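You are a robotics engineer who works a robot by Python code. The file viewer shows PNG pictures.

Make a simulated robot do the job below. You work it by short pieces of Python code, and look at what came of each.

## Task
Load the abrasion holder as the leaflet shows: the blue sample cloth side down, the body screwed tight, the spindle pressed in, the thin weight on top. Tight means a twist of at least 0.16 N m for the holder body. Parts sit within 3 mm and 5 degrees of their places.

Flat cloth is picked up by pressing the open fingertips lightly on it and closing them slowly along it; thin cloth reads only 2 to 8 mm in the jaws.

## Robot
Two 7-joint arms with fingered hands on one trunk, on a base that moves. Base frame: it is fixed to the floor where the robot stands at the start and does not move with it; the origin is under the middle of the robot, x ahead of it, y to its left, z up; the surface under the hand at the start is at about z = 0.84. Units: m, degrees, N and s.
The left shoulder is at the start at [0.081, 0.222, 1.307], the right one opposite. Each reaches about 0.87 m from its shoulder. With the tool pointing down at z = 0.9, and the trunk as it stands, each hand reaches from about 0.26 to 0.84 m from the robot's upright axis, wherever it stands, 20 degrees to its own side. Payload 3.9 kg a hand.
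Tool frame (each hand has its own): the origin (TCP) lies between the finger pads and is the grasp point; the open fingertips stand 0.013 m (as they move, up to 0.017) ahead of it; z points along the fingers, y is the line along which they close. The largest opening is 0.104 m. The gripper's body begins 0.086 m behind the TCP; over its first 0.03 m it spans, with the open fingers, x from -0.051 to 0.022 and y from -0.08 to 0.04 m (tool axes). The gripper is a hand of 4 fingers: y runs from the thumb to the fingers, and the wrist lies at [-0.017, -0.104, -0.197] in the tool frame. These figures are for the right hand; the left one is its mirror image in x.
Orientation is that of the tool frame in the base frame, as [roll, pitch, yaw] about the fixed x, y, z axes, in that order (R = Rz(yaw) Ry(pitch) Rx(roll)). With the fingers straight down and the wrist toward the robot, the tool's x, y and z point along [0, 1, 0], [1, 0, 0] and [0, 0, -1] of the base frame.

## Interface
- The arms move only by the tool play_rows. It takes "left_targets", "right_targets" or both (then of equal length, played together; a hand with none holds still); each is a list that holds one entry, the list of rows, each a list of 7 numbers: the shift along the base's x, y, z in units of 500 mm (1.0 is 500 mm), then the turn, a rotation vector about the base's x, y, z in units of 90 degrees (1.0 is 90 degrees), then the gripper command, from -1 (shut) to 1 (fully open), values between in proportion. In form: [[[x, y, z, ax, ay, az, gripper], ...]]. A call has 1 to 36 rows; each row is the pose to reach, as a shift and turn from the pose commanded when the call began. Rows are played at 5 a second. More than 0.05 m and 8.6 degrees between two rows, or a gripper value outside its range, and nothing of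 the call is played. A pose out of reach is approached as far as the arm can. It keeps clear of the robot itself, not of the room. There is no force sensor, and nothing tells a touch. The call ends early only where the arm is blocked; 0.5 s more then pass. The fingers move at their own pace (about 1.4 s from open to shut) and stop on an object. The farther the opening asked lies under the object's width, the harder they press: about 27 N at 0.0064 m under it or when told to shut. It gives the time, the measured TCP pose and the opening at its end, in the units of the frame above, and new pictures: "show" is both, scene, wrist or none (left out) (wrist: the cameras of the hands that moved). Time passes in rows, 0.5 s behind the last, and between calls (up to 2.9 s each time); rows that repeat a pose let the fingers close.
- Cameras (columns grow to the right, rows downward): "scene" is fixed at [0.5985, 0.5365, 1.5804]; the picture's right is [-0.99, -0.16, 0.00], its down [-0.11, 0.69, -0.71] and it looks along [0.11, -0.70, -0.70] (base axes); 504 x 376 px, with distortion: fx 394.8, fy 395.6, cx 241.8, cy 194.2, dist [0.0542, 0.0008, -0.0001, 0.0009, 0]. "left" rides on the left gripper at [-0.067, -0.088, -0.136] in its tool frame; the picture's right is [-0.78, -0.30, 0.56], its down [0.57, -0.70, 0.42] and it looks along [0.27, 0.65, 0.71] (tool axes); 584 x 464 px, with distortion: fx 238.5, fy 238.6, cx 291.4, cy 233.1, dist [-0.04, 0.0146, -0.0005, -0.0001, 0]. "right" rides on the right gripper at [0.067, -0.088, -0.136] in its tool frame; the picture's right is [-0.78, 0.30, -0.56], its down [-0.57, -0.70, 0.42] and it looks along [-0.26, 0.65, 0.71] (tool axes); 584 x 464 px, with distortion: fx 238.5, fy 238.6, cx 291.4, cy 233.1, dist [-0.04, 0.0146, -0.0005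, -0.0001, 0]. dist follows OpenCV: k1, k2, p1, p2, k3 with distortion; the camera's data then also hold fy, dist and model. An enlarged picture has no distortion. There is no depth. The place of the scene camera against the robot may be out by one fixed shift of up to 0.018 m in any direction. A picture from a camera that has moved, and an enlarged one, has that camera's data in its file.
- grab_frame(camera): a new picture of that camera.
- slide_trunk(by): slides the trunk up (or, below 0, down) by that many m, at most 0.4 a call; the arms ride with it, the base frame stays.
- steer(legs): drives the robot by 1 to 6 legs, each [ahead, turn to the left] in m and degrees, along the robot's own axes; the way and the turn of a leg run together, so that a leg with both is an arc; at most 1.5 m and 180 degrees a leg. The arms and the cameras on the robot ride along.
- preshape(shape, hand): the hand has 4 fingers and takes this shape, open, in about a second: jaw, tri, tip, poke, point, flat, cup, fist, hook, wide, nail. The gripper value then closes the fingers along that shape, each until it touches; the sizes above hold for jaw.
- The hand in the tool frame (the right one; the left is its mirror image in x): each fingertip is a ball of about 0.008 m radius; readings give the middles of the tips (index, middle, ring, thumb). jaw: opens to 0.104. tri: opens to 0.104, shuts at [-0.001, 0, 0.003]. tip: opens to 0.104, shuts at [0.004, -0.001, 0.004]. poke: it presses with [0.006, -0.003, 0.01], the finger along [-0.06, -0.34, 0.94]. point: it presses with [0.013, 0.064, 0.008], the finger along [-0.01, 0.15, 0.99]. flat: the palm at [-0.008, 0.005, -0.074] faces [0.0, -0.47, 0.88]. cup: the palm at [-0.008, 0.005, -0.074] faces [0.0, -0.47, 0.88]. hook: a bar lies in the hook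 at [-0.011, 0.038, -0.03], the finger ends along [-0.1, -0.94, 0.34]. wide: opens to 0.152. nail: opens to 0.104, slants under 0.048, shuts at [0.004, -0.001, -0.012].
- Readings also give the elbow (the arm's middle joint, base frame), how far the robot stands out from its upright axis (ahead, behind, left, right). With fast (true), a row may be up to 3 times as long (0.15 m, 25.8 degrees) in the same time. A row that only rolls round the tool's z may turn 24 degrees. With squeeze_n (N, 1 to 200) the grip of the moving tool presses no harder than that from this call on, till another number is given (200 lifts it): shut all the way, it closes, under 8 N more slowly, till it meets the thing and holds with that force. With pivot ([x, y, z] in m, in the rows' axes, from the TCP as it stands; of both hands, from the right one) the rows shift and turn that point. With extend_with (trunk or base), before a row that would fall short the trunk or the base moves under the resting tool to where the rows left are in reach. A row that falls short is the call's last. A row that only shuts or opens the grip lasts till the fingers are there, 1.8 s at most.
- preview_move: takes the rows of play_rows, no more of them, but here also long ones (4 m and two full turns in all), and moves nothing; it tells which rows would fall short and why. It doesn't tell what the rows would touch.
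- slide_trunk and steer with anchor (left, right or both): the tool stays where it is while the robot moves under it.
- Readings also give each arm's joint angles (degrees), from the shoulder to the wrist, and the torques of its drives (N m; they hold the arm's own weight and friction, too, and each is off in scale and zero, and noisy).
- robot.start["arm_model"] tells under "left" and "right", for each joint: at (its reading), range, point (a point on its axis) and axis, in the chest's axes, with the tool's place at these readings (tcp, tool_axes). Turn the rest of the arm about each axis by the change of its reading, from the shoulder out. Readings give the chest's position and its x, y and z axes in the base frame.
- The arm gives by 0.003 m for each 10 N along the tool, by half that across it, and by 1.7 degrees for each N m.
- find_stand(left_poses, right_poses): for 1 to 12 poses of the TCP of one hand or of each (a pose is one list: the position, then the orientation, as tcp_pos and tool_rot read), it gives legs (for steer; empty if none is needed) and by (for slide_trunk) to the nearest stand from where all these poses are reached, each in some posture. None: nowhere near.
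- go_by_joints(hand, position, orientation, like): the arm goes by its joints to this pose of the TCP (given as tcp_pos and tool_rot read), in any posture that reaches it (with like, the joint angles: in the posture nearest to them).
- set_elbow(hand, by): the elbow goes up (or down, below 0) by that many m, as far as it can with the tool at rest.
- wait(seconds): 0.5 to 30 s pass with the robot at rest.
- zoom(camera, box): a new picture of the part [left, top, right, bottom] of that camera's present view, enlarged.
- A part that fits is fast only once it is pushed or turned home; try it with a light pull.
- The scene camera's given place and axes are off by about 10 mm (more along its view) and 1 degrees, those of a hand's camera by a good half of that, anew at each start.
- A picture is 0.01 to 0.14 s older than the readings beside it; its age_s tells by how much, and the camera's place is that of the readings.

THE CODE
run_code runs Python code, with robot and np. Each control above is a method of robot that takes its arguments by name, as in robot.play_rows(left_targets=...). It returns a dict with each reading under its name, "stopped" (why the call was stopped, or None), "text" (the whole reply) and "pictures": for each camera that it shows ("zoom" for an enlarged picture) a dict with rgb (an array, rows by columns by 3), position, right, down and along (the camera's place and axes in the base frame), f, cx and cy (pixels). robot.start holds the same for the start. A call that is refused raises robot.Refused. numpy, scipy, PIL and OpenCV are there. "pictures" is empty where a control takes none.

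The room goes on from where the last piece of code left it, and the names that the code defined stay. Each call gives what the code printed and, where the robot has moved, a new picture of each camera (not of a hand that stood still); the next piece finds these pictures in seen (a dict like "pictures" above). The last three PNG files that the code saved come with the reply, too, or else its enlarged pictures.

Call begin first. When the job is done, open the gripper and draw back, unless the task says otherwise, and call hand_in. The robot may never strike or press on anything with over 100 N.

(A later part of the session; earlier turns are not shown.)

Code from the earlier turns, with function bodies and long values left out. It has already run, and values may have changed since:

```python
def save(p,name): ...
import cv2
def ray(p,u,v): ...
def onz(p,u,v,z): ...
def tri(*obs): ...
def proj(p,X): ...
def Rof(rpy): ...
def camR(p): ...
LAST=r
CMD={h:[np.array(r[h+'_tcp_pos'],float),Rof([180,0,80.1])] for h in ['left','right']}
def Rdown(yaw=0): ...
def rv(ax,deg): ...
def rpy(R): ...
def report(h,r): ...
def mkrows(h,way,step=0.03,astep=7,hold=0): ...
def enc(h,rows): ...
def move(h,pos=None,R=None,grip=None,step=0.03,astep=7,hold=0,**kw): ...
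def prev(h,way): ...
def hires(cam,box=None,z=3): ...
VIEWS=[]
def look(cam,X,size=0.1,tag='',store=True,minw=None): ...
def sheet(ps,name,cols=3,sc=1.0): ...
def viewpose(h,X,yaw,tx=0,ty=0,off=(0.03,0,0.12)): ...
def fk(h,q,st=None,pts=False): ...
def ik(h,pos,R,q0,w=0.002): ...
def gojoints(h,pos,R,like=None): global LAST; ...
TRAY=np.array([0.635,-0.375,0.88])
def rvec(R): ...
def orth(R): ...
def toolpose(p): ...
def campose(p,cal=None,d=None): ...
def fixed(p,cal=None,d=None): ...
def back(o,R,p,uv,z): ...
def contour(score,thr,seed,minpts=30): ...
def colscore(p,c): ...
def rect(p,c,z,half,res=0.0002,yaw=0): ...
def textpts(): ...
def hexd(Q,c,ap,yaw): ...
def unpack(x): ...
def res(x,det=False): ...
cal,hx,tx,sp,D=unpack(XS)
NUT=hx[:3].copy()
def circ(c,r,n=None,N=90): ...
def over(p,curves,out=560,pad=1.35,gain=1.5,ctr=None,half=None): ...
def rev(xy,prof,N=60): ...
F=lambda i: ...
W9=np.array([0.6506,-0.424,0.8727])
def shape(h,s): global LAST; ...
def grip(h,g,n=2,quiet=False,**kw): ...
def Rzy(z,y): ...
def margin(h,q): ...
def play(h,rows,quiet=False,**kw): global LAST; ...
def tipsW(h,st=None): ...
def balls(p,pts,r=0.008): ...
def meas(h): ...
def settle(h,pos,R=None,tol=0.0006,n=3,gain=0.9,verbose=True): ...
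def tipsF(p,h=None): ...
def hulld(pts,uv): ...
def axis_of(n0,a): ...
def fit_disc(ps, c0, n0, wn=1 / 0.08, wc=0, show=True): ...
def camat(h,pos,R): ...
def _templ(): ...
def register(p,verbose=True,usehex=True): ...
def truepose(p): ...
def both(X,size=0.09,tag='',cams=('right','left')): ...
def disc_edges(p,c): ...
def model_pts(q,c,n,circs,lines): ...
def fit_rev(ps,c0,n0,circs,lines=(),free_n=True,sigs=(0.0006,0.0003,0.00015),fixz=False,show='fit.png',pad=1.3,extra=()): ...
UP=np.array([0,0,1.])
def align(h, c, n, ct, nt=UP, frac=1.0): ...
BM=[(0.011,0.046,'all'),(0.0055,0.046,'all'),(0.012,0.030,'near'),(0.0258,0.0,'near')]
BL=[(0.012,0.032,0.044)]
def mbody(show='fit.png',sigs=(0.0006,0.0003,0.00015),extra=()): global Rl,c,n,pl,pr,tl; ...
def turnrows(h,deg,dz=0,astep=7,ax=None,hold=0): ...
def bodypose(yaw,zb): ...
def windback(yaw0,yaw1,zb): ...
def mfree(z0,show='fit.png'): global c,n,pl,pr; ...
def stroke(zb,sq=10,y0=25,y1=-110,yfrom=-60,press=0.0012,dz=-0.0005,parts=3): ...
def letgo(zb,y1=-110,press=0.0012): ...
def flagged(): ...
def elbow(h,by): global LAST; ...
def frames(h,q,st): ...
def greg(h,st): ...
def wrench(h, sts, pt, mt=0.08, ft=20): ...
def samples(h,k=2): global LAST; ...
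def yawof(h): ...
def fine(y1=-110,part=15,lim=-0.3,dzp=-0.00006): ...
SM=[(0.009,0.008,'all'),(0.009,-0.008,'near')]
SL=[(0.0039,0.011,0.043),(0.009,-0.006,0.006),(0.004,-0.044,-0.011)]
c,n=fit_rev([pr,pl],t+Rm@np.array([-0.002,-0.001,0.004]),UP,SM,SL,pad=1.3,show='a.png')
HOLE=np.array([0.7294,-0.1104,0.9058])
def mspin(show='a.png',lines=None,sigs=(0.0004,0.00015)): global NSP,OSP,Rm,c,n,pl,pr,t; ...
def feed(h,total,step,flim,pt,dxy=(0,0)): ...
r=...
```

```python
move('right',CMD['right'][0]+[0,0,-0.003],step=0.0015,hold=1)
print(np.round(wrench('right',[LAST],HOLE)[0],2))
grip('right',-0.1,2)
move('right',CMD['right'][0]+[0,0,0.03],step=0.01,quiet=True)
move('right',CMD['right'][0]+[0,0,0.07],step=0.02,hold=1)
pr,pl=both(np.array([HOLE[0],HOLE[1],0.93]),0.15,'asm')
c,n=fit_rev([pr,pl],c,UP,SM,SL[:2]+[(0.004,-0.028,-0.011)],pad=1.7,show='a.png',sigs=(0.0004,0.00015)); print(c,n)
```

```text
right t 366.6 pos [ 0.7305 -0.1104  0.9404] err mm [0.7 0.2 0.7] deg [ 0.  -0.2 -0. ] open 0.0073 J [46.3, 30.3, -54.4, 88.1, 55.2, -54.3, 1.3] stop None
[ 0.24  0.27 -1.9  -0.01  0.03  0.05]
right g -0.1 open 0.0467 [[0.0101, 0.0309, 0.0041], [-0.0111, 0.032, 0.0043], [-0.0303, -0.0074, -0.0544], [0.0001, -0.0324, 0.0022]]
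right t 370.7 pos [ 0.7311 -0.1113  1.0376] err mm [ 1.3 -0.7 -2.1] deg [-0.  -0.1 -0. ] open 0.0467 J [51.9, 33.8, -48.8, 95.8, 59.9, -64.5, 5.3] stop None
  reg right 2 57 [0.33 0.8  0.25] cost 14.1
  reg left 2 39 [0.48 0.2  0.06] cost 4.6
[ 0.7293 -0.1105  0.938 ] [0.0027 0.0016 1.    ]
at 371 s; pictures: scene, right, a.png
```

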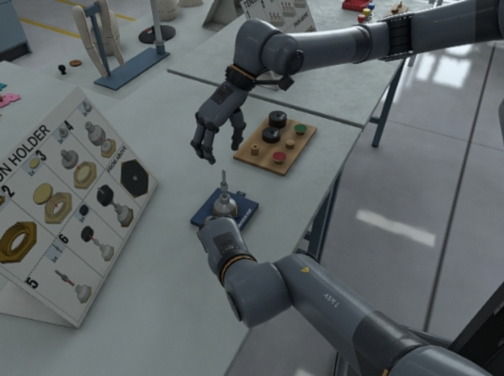

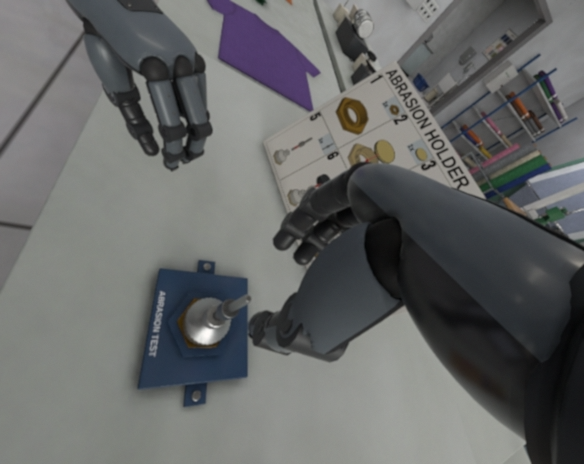

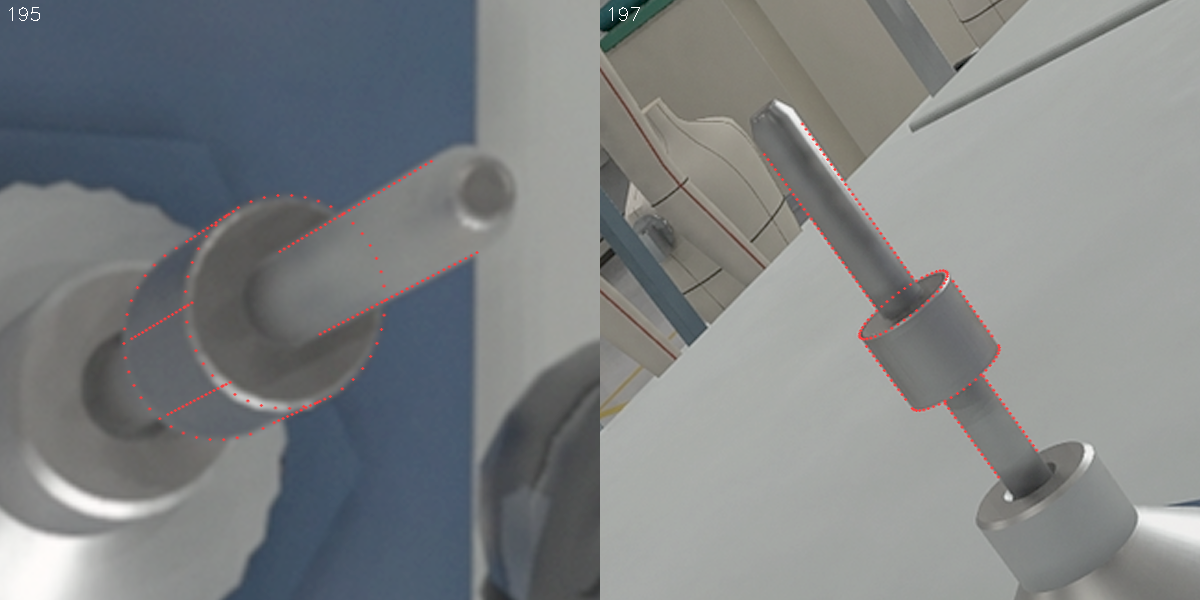

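```python
SPC=c.copy()
move('right',[0.66,-0.36,1.04],Rdown(25),quiet=True)
move('left',[0.72,0.15,1.0],Rdown(-10)@rv([1,0,0],-30),hold=1)
g=robot.grab_frame(camera='left')['pictures']['left']
```

```text
left t 375.6 pos [0.7198 0.1481 0.9995] err mm [-0.2 -1.9 -0.5] deg [-0.1  0.1  0.2] open 0.0191 J [-12.6, 21.1, -10.9, 122.2, -5.4, -41.3, 25.7] stop None
at 376 s; pictures: scene, right, left
```

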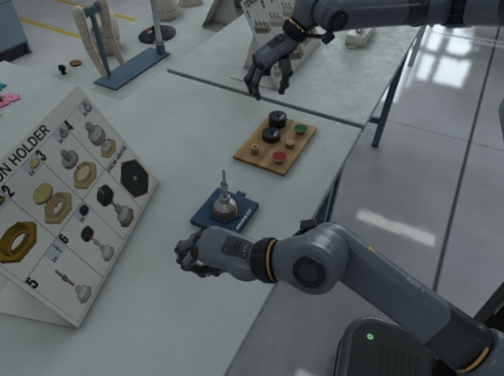

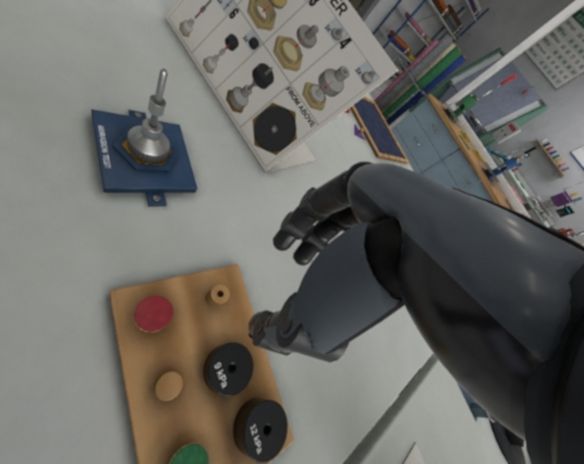

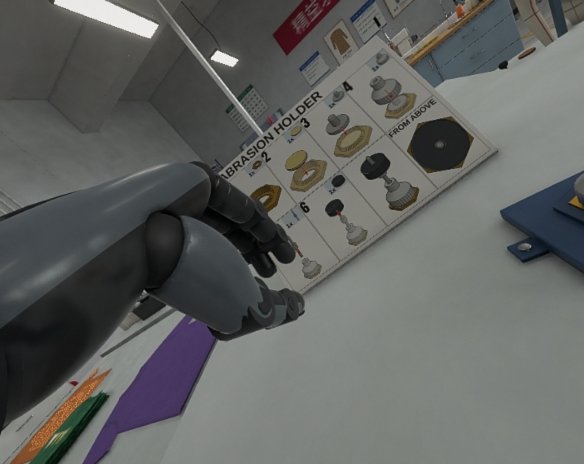

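```python
def full(h):
    g=dict(robot.grab_frame(camera=h)['pictures'][h]); g.update(cam=h,t=LAST['time_s'],tcp=np.array(LAST[h+'_tcp_pos']),rot=Rof(LAST[h+'_tool_rot']),state=LAST); return g
gl,gr=fixed(full('left')),fixed(full('right'))
BR,e1=tri((gl,497,151),(gr,266,171));TR,e2=tri((gl,376,36),(gr,396,72));P6,e3=tri((gl,356,236),(gr,210,64));print(BR,e1,TR,e2,P6,e3)
nrm=np.cross(TR-BR,P6-BR);nrm/=np.linalg.norm(nrm)
ex=np.cross(nrm,UP);ex/=np.linalg.norm(ex); ex*=np.sign(-ex[1]); ey=np.cross(nrm,ex); ey*=np.sign(-ey[2])
print(nrm,ex,ey)
def onplane(q,u,v):
    o,d=ray(q,u,v);return o+d*((BR-o)@nrm)/(d@nrm)
ims=[]
for u,v in [(347,222),(390,183)]:
    X=onplane(gl,u,v); p=look('left',X,0.13,'leaf')
    a,b=np.meshgrid((np.arange(600)-300)*0.00016,(np.arange(900)-450)*0.00016)
    uv=proj(fixed(p),(X+a[...,None]*ex+b[...,None]*ey).reshape(-1,3)).reshape(900,600,2).astype(np.float32)
    im=cv2.remap(p['rgb'],uv[...,0],uv[...,1],cv2.INTER_CUBIC); ims.append(np.clip(im*1.7,0,255))
sheet(ims,'a.png')
```

```text
[ 0.9263 -0.1964  0.844 ] [0.0016, 0.0016] [ 1.0737 -0.2066  1.1019] [0.0013, 0.0013] [0.9526 0.0621 0.8676] [0.0008, 0.0008]
[-0.8667  0.0428  0.4969] [-0.0493 -0.9988  0.    ] [-0.4963  0.0245 -0.8678]
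at 376 s; pictures: a.png
```

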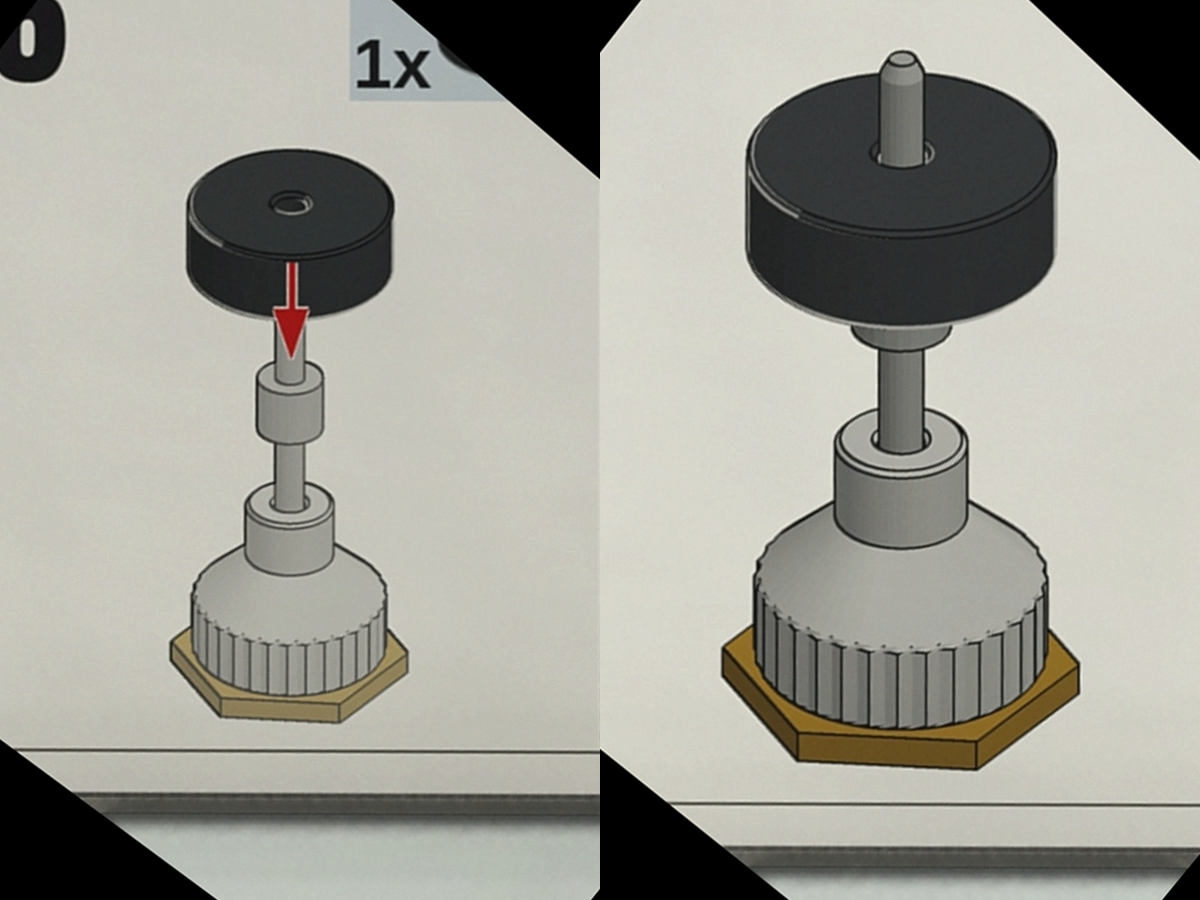

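```python
WM=[(0.0268,0.0205,'all'),(0.0055,0.0205,'all'),(0.0275,0.0005,'near')];WL=[(0.0275,0.003,0.018)]
cw,_=fit_rev([VIEWS[i] for i in(17,19,20)],[W9[0],W9[1],0.8522],UP,WM,WL,free_n=False,pad=1.2,sigs=(0.0004,0.0002),show='a.png'); print(cw)
OBSL2=(np.array([0.695,0.085,0.985]),Rdown(-57)@rv([1,0,0],-30))
move('left',*OBSL2,quiet=True)
RW=Rdown(12); OW=np.array([-0.0012,-0.002,0.0036])
TW=np.array([cw[0],cw[1],0.8638])-RW@OW
move('right',TW+[0,0,0.10],RW,grip=0.42,quiet=True)
move('right',TW+[0,0,0.03],step=0.02,hold=2)
pr=look('right',cw+[0,0,0.02],0.12,'w');pl=look('left',cw+[0,0,0.03],0.13,'w')
sheet([over(p,[model_pts(fixed(p),cw,UP,WM,WL)[0]]+balls(p,tipsF(pr)[[0,1,3]]),600,1.2,1.6) for p in(pr,pl)],'b.png')
print(tipsF(pr))
```

```text
[ 0.6507 -0.4238  0.8517]
right t 381.4 pos [ 0.6532 -0.423   0.896 ] err mm [ 0.8 -0.7 -1.4] deg [ 0.2 -0.2  0.4] open 0.0738 J [16.5, 58.7, -34.6, 99.4, 50.9, -43.9, 11.9] stop None
[[ 0.6944 -0.4034  0.8925]
 [ 0.6996 -0.4242  0.8929]
 [ 0.652  -0.4548  0.9504]
 [ 0.6079 -0.4328  0.8928]]
at 381 s; pictures: scene, right, left, a.png, b.png
```

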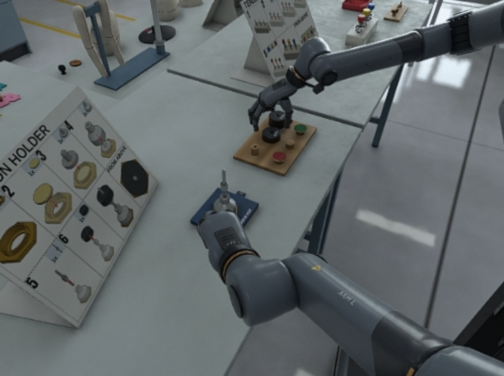

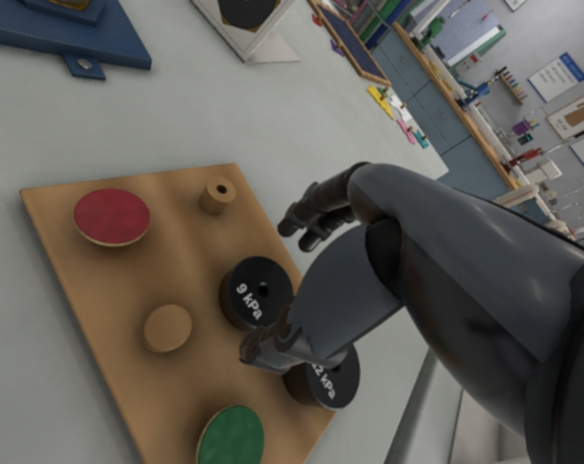

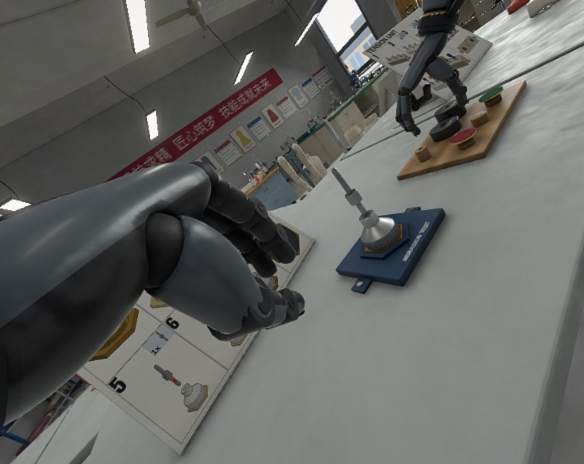

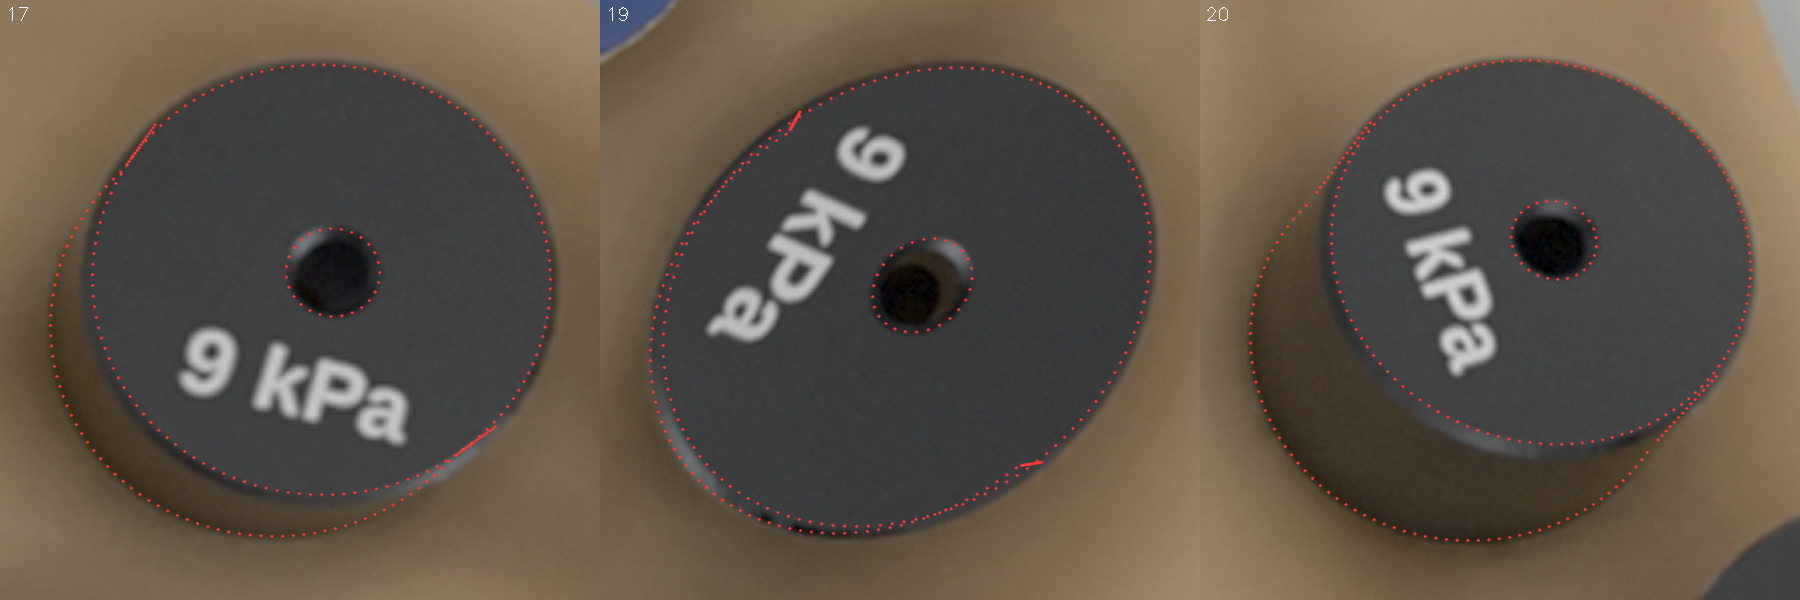

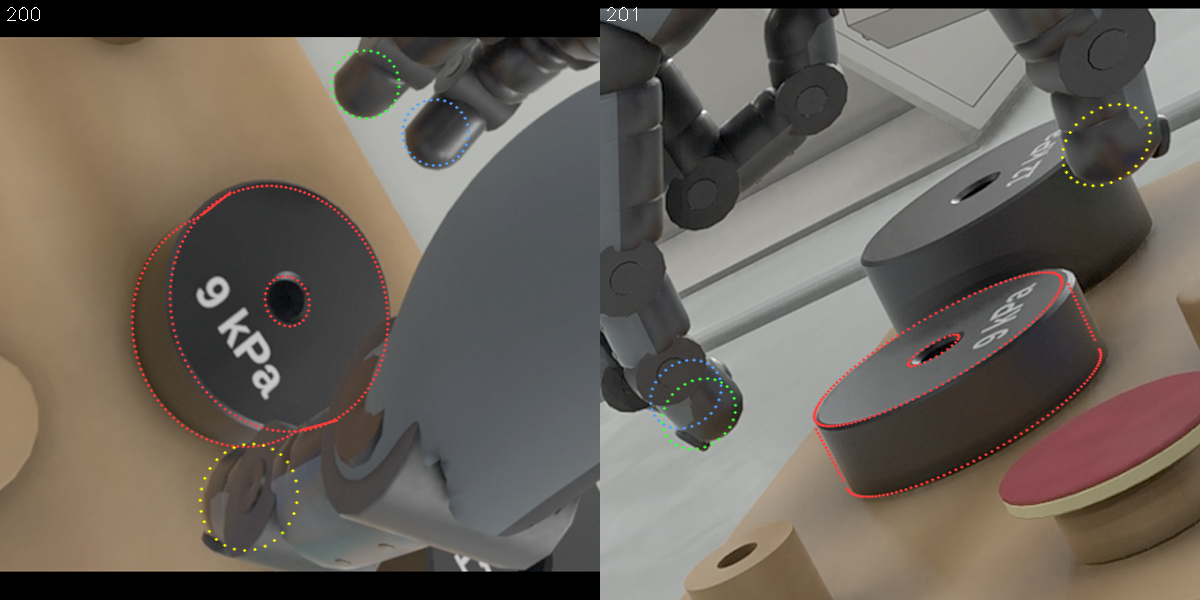

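```python
move('right',TW+[0,0,0.0008],step=0.008,hold=2)
r=grip('right',-1,3,squeeze_n=20)
move('right',CMD['right'][0]+[0,0,0.017],step=0.004,hold=2)
print(np.round(wrench('right',samples('right',1),cw)[0],2),LAST['right_fingertips'])
X=cw+[0,0,0.015]
pr=look('right',X+[0,0,0.01],0.11,'w');pl=look('left',X+[0,0,0.01],0.12,'w'); t,Rm=truepose(pr)
c,n=fit_rev([pr,pl],X,UP,WM,WL,pad=1.5,sigs=(0.001,0.0004,0.0002)); print(c,n,'tool',Rm.T@(c-t),Rm.T@n)
```

```text
right t 382.7 pos [ 0.6515 -0.4233  0.867 ] err mm [-0.9 -1.  -1.2] deg [ 0.1 -0.2  0.2] open 0.0738 J [16.3, 56.0, -36.3, 95.6, 49.1, -41.2, 10.7] stop None
right g -1 open 0.0443 [[0.0089, 0.0285, 0.0041], [-0.0111, 0.0291, 0.004], [-0.03, -0.0066, -0.06], [0.0003, -0.035, 0.0034]]
right t 386.2 pos [ 0.6529 -0.422   0.8837] err mm [ 0.5  0.3 -1.5] deg [ 0.2 -0.2  0.2] open 0.0438 J [16.3, 57.5, -35.2, 98.1, 49.9, -43.0, 11.6] stop None
[ 0.6  -0.01  3.2  -0.    0.02 -0.01] [[0.0089, 0.0285, 0.0041], [-0.0111, 0.0291, 0.004], [-0.0298, -0.0047, -0.0644], [0.0003, -0.035, 0.0034]]
[ 0.6507 -0.4237  0.8689] [0.0096 0.0118 0.9999] tool [-0.0015 -0.0023  0.0158] [ 0.0135  0.0156 -0.9998]
at 387 s; pictures: scene, right, fit.png
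```

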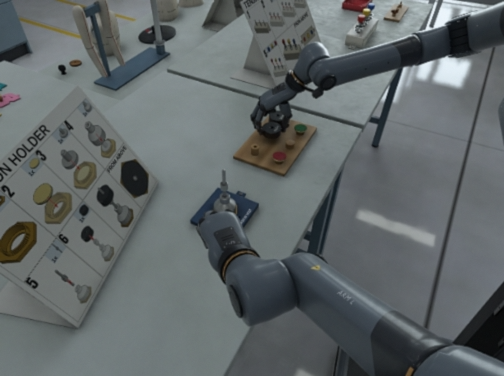

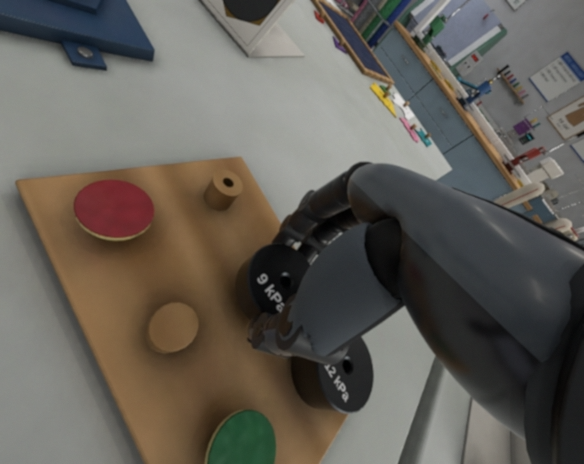

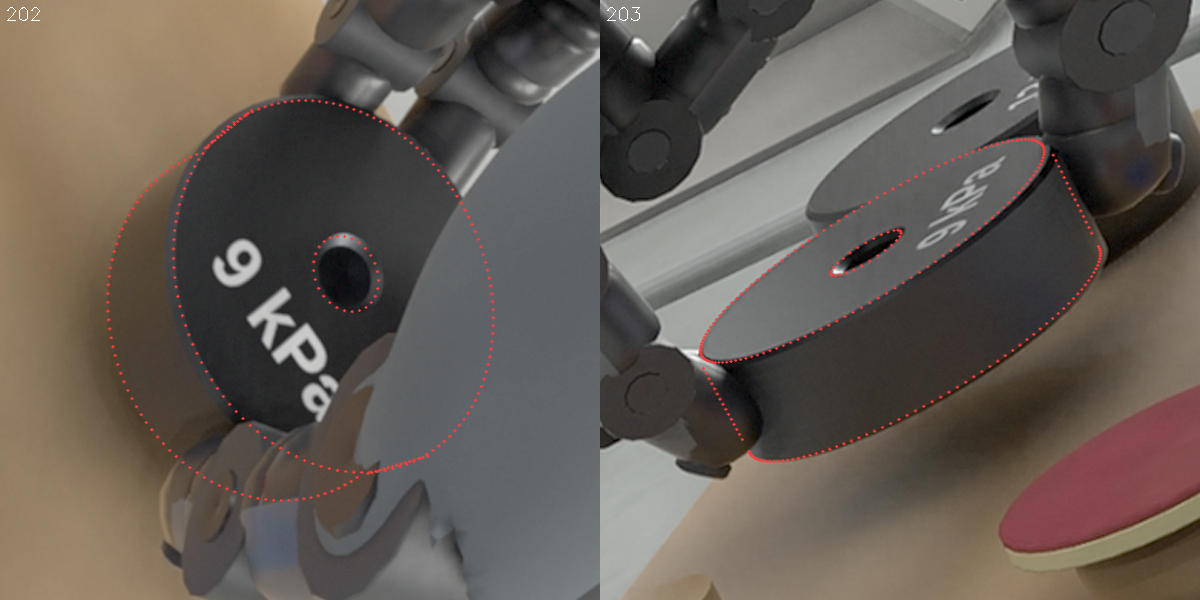

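```python
OWT=Rm.T@(c-t);NWT=Rm.T@n
TOP=SPC+[0,0,0.048]
move('right',CMD['right'][0]+[0,0,0.15],step=0.018,quiet=True)
RW2=Rdown(45)
move('right',np.array([TOP[0],TOP[1],1.015])-RW2@OWT,RW2,step=0.016,astep=4,quiet=True)
move('right',np.array([TOP[0],TOP[1],0.993])-RW2@OWT,step=0.006,hold=2)
def mw(show='a.png',sigs=(0.0006,0.0003,0.00015)):
    global c,n,t,Rm,pr,pl,OWT,NWT
    pr,pl=both(CMD['right'][0]+[0,0,-0.018],0.125,'w'); t,Rm=truepose(pr)
    c,n=fit_rev([pr,pl],t+Rm@OWT,Rm@NWT,WM,WL,pad=1.3,show=show,sigs=sigs,extra=[model_pts(fixed(pl),SPC,UP,SM[:1],SL[:1])[0]])
    OWT=Rm.T@(c-t);NWT=Rm.T@n
    print('weight',c,n,'bottom-top',np.round((c-TOP)*1e3,2),'tool',OWT,NWT,'tool-cmd',np.round((t-CMD['right'][0])*1e3,1))
mw(); print(LAST['right_fingertips'])
```

```text
right t 395.2 pos [ 0.7307 -0.1071  1.0088] err mm [ 0.8  0.7 -0. ] deg [-0.1  0.1  0.1] open 0.0434 J [50.2, 32.5, -51.3, 94.2, 56.4, -61.8, 5.1] stop None
  reg right 2 51 [ 0.29 -0.17  0.15] cost 6.4
  reg left 2 40 [0.02 0.02 0.02] cost 2.8
weight [ 0.7305 -0.1095  0.9929] [-0.0036  0.0135  0.9999] bottom-top [1.17 1.01 6.89] tool [-0.0008 -0.0018  0.0157] [ 0.0121  0.0042 -0.9999] tool-cmd [ 1.4  0.3 -0.2]
[[0.0089, 0.0285, 0.0041], [-0.0111, 0.0291, 0.004], [-0.0298, -0.0047, -0.0644], [0.0003, -0.035, 0.0034]]
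at 395 s; pictures: scene, right, a.png
```

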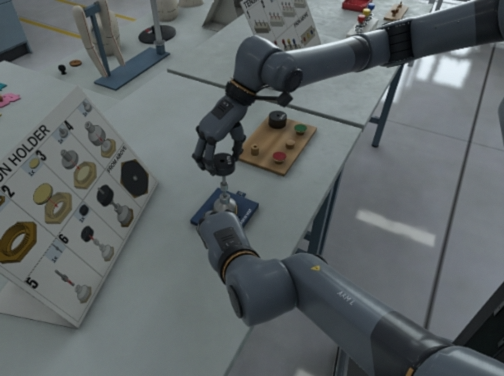

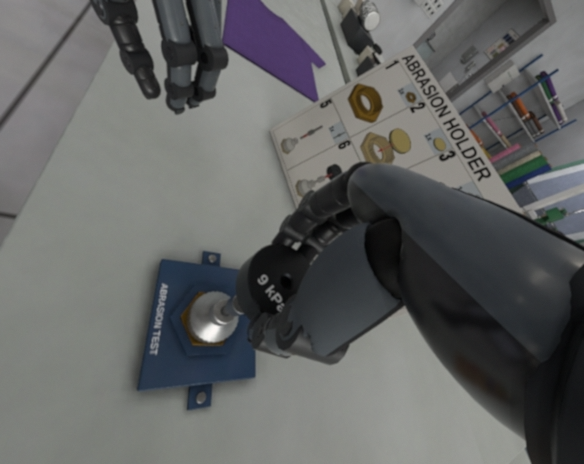

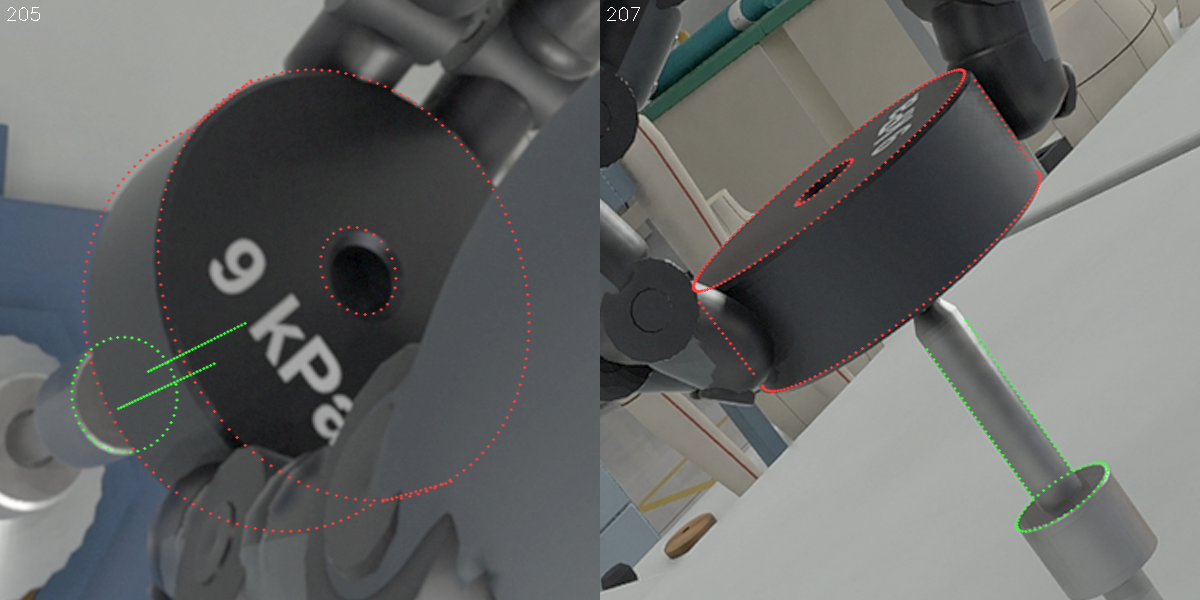

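```python
cc=t+Rm@np.array([-0.0012,-0.002,0.0157])
p_,R_=align('right',cc,n,TOP+[0.0002,0,0.002],frac=0.8)
move('right',p_,R_,step=0.002,hold=2)
mw()
hit=False
if np.linalg.norm((c-TOP)[:2])<0.0016:
    e=(TOP-c)[:2]*0.5
    hit=feed('right',0.014,0.002,0.5,TOP,e); print(hit)
    mw('b.png')
```

```text
right t 396.3 pos [ 0.7304 -0.11    1.0028] err mm [ 1.6 -1.4 -1.2] deg [-0.3  0.   0. ] open 0.0434 J [49.5, 32.6, -51.3, 94.4, 56.4, -61.2, 4.9] stop None
  reg right 2 58 [-0.3   1.13  0.24] cost 17.1
  reg left 2 41 [-0.06  0.05 -0.11] cost 3.0
weight [ 0.7284 -0.1099  0.9878] [-0.0017  0.0084  1.    ] bottom-top [-0.95  0.59  1.79] tool [-0.0009 -0.002   0.0154] [ 0.0148  0.0065 -0.9999] tool-cmd [ 0.4  0.7 -0.8]
2.0 z 1.0013 err [ 0.5 -0.3 -0.7] w [ 0.02 -0.13  4.19 -0.   -0.02 -0.05] 0.0434 [0.0089, 0.0285, 0.0041] [-0.0111, 0.0291, 0.004] [0.0003, -0.035, 0.0034]
4.0 z 1.0012 err [-0.7  0.3  1.2] w [-0.37 -0.6   3.32 -0.   -0.01 -0.06] 0.0434 [0.0089, 0.0285, 0.0041] [-0.0111, 0.0291, 0.004] [0.0003, -0.035, 0.0034]
6.0 z 0.9985 err [-1.3  0.6  0.5] w [-0.44 -0.9   4.01  0.    0.04  0.08] 0.0434 [0.0089, 0.0285, 0.0041] [-0.0111, 0.0291, 0.004] [0.0003, -0.035, 0.0034]
8.0 z 0.9956 err [ 0.3 -0.6 -0.4] w [-0.07 -0.72  4.03  0.   -0.01 -0.02] 0.0434 [0.0089, 0.0285, 0.0041] [-0.0111, 0.0291, 0.004] [0.0003, -0.035, 0.0034]
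10.0 z 0.9941 err [0.6 1.  0.1] w [ 1.04 -0.11  3.08 -0.02 -0.01 -0.  ] 0.0434 [0.0089, 0.0285, 0.0041] [-0.0111, 0.0291, 0.004] [0.0003, -0.035, 0.0034]
12.0 z 0.9901 err [ 1.  -1.5 -1.9] w [ 0.17 -0.4   4.41 -0.03 -0.01 -0.02] 0.0433 [0.0089, 0.0285, 0.0041] [-0.0111, 0.0291, 0.004] [0.0006, -0.0345, 0.0022]
14.0 z 0.9905 err [-1.2 -1.7  0.5] w [ 0.47 -0.86  3.2   0.03  0.01  0.04] 0.0428 [0.0089, 0.0285, 0.0041] [-0.0107, 0.0306, 0.0046] [0.0006, -0.0345, 0.0022]
False
  reg right 2 56 [ 0.36  0.47 -0.24] cost 11.9
  reg left 2 41 [ 0.03  0.23 -0.22] cost 3.5
weight [ 0.7282 -0.1103  0.9739] [ 0.0223 -0.0112  0.9997] bottom-top [ -1.09   0.12 -12.12] tool [-0.0003 -0.0012  0.0166] [-0.0166  0.0093 -0.9998] tool-cmd [-0.3 -0.5  0.6]
at 402 s; pictures: scene, right, a.png, b.png
```

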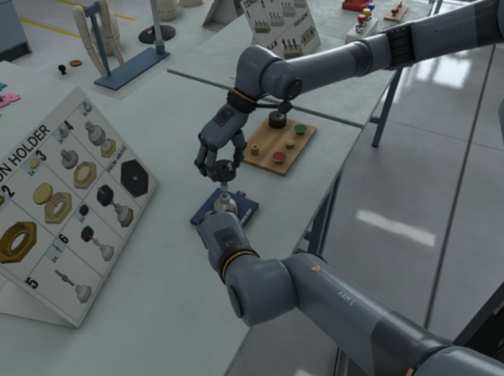

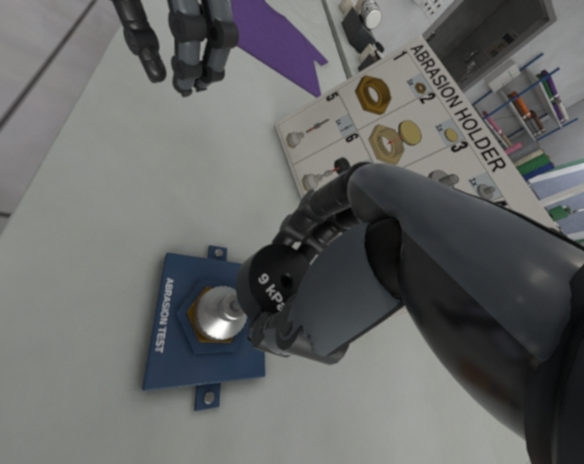

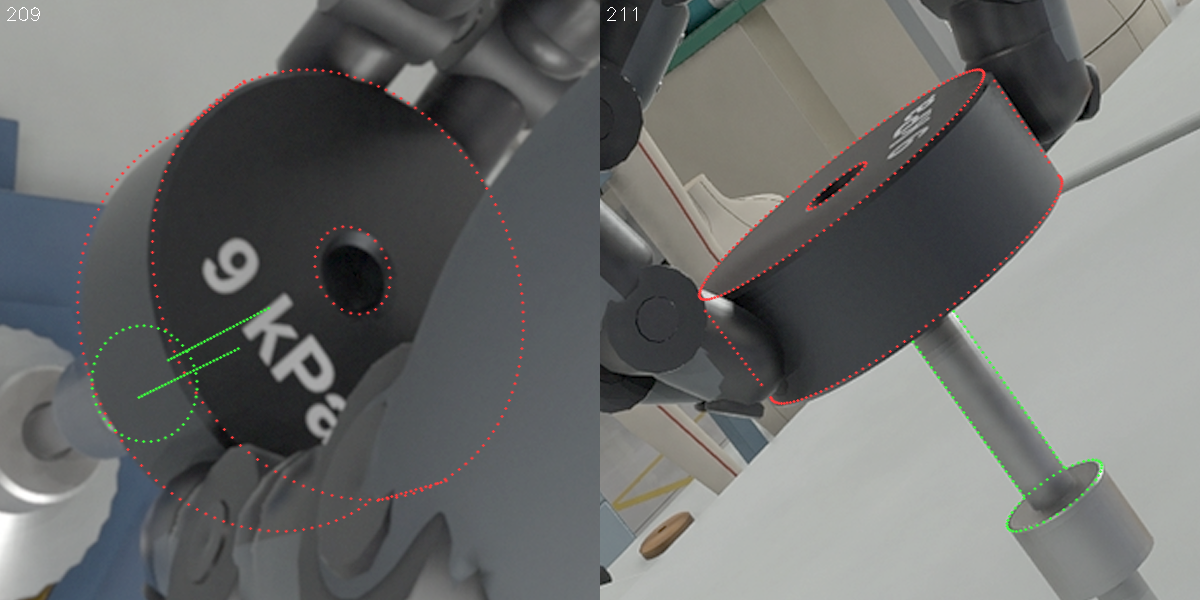

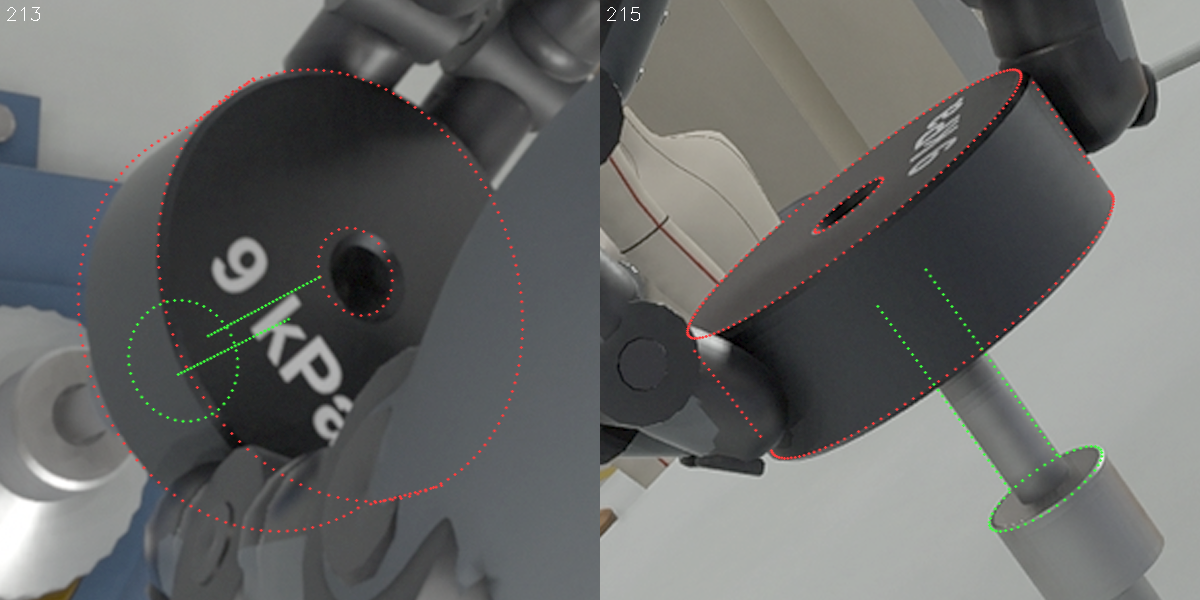

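```python
hit=feed('right',0.024,0.004,1.5,TOP); print(hit)
if not hit: hit=feed('right',0.009,0.0015,0.5,TOP); print(hit)
mw()
```

```text
4.0 z 0.9844 err [-0.   0.  -1.6] w [ 1.19 -0.44  3.05 -0.02 -0.    0.02] 0.0428 [0.0089, 0.0285, 0.0041] [-0.0107, 0.0306, 0.0046] [0.0006, -0.0345, 0.0022]
8.0 z 0.9814 err [ 0.4  0.  -0.6] w [ 0.01 -0.76  4.59 -0.02 -0.01 -0.03] 0.0428 [0.0089, 0.0285, 0.0041] [-0.0107, 0.0306, 0.0046] [0.0006, -0.0345, 0.0022]
12.0 z 0.9763 err [ 0.6 -0.2 -1.7] w [ 1.04 -0.09  3.34 -0.03 -0.01 -0.  ] 0.0428 [0.0089, 0.0285, 0.0041] [-0.0107, 0.0306, 0.0046] [0.0006, -0.0345, 0.0022]
16.0 z 0.9752 err [-0.1  0.1  1.2] w [ 0.96 -0.09  3.1  -0.01  0.01  0.04] 0.0428 [0.0089, 0.0285, 0.0041] [-0.0107, 0.0306, 0.0046] [0.0006, -0.0345, 0.0022]
20.0 z 0.97 err [ 1.2 -0.2  0. ] w [ 0.46 -0.71  3.87 -0.    0.02  0.05] 0.0428 [0.0089, 0.0285, 0.0041] [-0.0107, 0.0306, 0.0046] [0.0006, -0.0345, 0.0022]
24.0 z 0.9668 err [ 0.7 -0.4  0.8] w [ 0.5  -0.49  3.96 -0.01  0.01  0.03] 0.0428 [0.0089, 0.0285, 0.0041] [-0.0107, 0.0306, 0.0046] [0.0006, -0.0345, 0.0022]
False
1.5 z 0.9652 err [-0.1 -0.4  0.7] w [ 0.59 -0.39  3.75 -0.01  0.02  0.04] 0.0423 [0.0089, 0.0285, 0.0041] [-0.0107, 0.0306, 0.0046] [0.0006, -0.0345, 0.0022]
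3.0 z 0.9633 err [-0.9 -0.3  0.3] w [ 0.7  -0.83  3.05 -0.02 -0.03 -0.05] 0.0423 [0.0089, 0.0285, 0.0041] [-0.0107, 0.0306, 0.0046] [0.0006, -0.0345, 0.0022]
4.5 z 0.962 err [-0.3  0.3  0.5] w [ 1.1  -0.81  1.2  -0.04  0.01 -0.  ] 0.0427 [0.0089, 0.0285, 0.0041] [-0.0111, 0.0283, 0.0038] [0.0006, -0.0345, 0.0022]
6.0 z 0.9618 err [-0.6  0.1  1.8] w [ 0.9  -1.35 -1.95 -0.03 -0.    0.04] 0.0427 [0.0089, 0.0285, 0.0041] [-0.0111, 0.0283, 0.0038] [0.0006, -0.0345, 0.0022]
True
  reg right 2 49 [ 0.41 -0.08  0.3 ] cost 6.5
  reg left 2 40 [ 0.12  0.12 -0.06] cost 2.6
weight [ 0.7285 -0.1106  0.9468] [0.0068 0.0033 1.    ] bottom-top [ -0.86  -0.17 -39.26] tool [-0.0009 -0.0018  0.0151] [ 0.004   0.0112 -0.9999] tool-cmd [-0.1  0.   1.9]
at 409 s; pictures: scene, right, a.png
```

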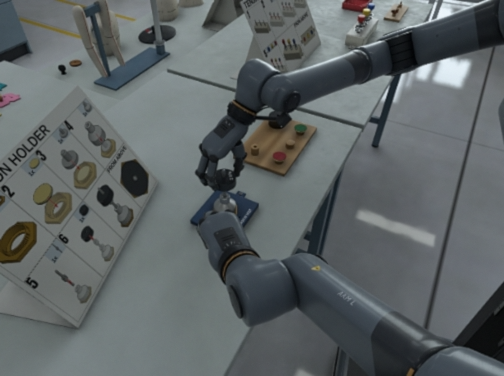

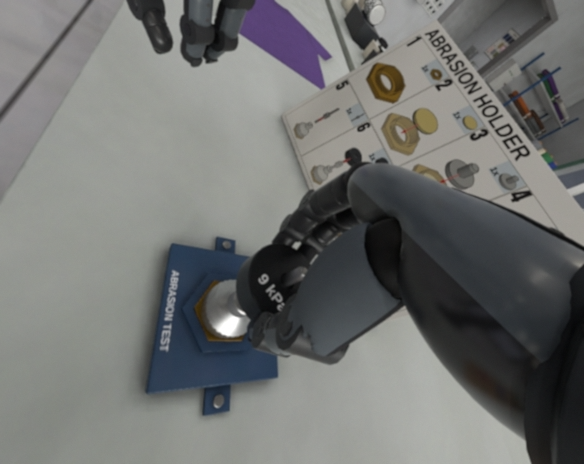

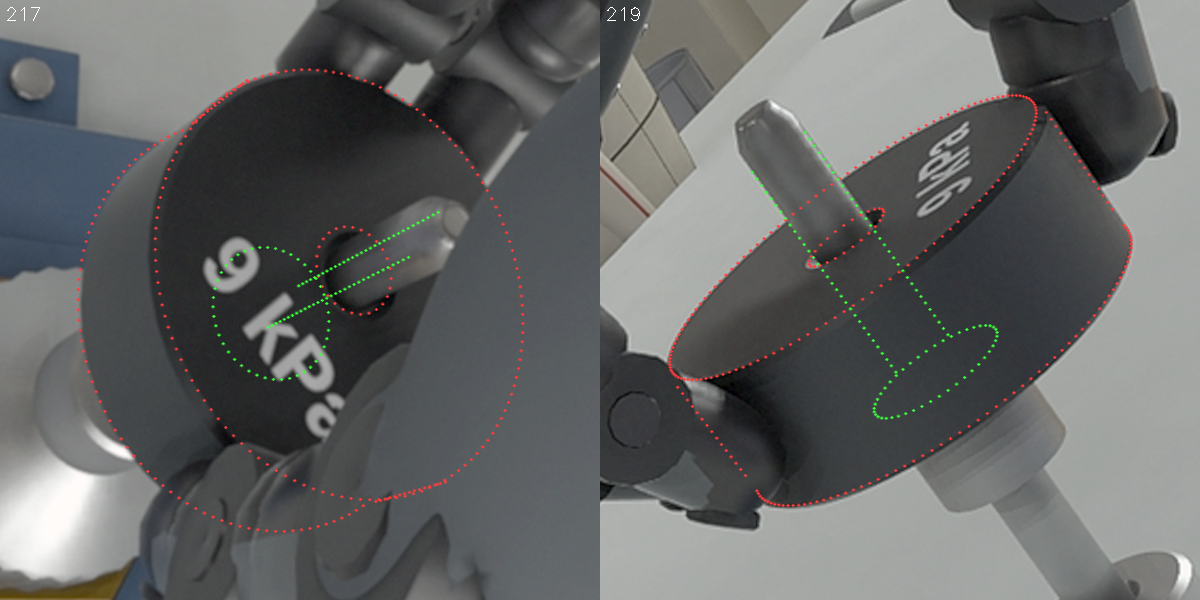

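```python
grip('right',0.55,2)
move('right',CMD['right'][0]+[0,0,0.03],step=0.008,quiet=True)
move('right',CMD['right'][0]+[0,0,0.055],step=0.018,quiet=True)
move('right',[0.62,-0.27,1.05],Rdown(20)@rv([1,0,0],-20),hold=1)
LAST=robot.wait(seconds=2)
pr,pl=both(np.array([HOLE[0],HOLE[1],0.92]),0.17,'final')
cW,nW=fit_rev([pr,pl],c,UP,WM,WL,show=None,sigs=(0.0005,0.0002)); print('weight',cW,nW)
cB,nB=fit_rev([pr,pl],[HOLE[0],HOLE[1],0.8597],UP,BM,BL,show=None,sigs=(0.0005,0.0002)); print('body',cB,nB)
cS,nS=fit_rev([pr,pl],SPC,UP,[(0.009,-0.008,'near'),(0.0025,0.048,'all')],[(0.0039,0.031,0.043),(0.004,-0.028,-0.013)],show=None,sigs=(0.0004,0.0002)); print('spindle',cS,nS)
sheet([over(p,[model_pts(fixed(p),cW,nW,WM,WL)[0],model_pts(fixed(p),cB,nB,BM,BL)[0],model_pts(fixed(p),cS,nS,SM[1:],[(0.0039,0.031,0.043)])[0]],750,1.2,1.6) for p in(pr,pl)],'a.png')
```

```text
right g 0.55 open 0.0813 [[0.0111, 0.0483, 0.0033], [-0.0112, 0.0484, 0.0041], [-0.0293, -0.0062, -0.0547], [0.0004, -0.0491, 0.0027]]
right t 415.2 pos [ 0.6187 -0.2686  1.0497] err mm [-1.3  1.4 -0.3] deg [0.1 0.  0. ] open 0.0814 J [4.5, 59.3, -25.7, 133.1, 29.7, -44.8, 29.6] stop None
  reg right 2 51 [ 0.27 -0.49  0.1 ] cost 6.5
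  reg left 2 41 [-0.15  0.02 -0.13] cost 2.9
weight [ 0.7291 -0.1109  0.9464] [-0.0008 -0.0036  1.    ]
body [ 0.729  -0.1103  0.8599] [ 0.0067 -0.0024  1.    ]
spindle [ 0.7293 -0.1105  0.9383] [0.0041 0.002  1.    ]
at 417 s; pictures: scene, right, a.png
```

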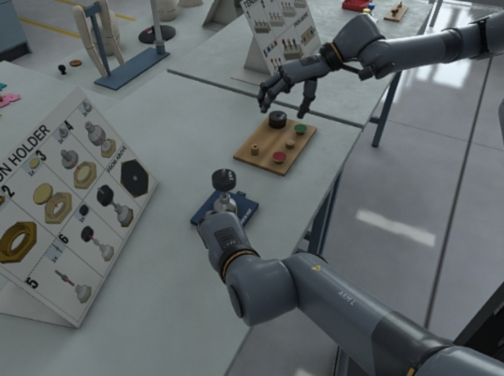

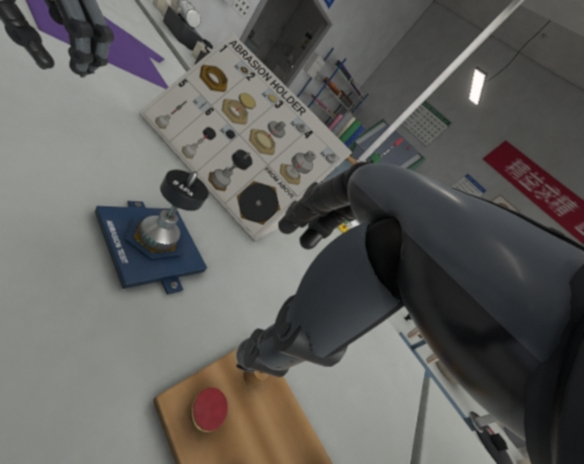

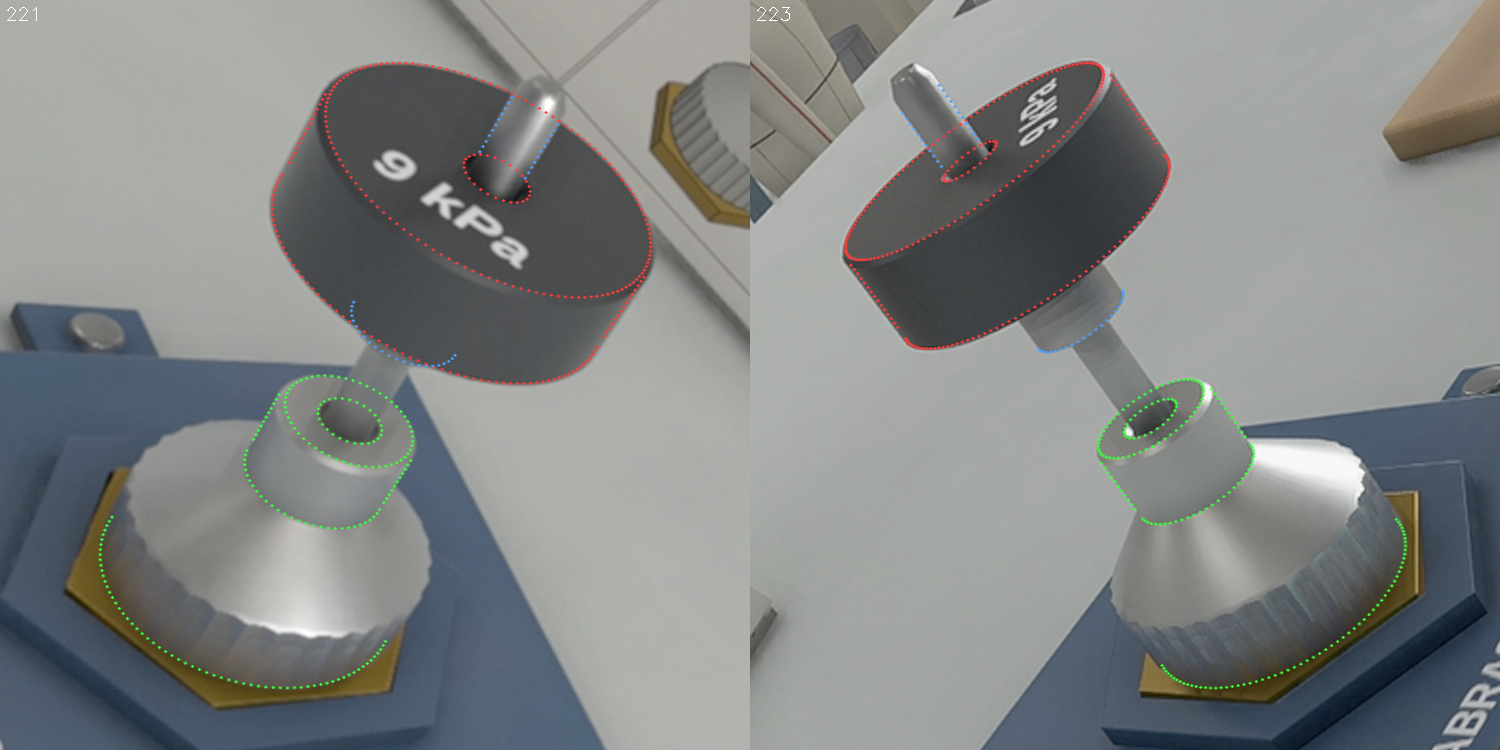

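```python
move('left',[0.64,0.20,1.08],Rdown(-30)@rv([1,0,0],-15),quiet=True)
move('left',[0.56,0.28,1.12],Rdown(-15),grip=1.0,hold=2)
move('right',[0.55,-0.38,1.12],Rdown(-10),grip=1.0,hold=2)
LAST=robot.wait(seconds=2)
p=look('right',TRAY,0.26,'final')
cv=[circ([sp[2],sp[3],sp[6]],0.019),circ([sp[4],sp[5],sp[6]],0.019),circ([0.6402,-0.4982,0.8824],0.0268)]
sheet([over(p,cv,560,1.5,1.3),robot.zoom(camera='scene',box=[170,100,330,245])['pictures']['zoom'],look('left',[NUT[0],NUT[1],0.92],0.2)],'a.png')
print(LAST['left_opening'],LAST['right_opening'])
```

```text
MSG ['left hand out of reach, approached as far as the arm can: row 2 (row 2: joint 1, 4 at its end (1 is at the shoulder); short by 0.007 m and 1.0 degrees)']
left t 420.3 pos [0.6058 0.2332 1.096 ] err mm [ 45.8 -46.8 -24. ] deg [-3.2 -7.7 -8.2] open 0.0938 J [-66.6, 85.5, 46.7, 144.1, 55.6, -34.0, 37.4] stop None
right t 422.1 pos [ 0.5495 -0.3813  1.1215] err mm [-0.5 -1.3  1.5] deg [0.1 0.1 0. ] open 0.096 J [1.0, 72.1, -1.6, 141.5, 49.9, -79.5, 50.3] stop None
0.094 0.096
at 425 s; pictures: scene, right, left, a.png
```

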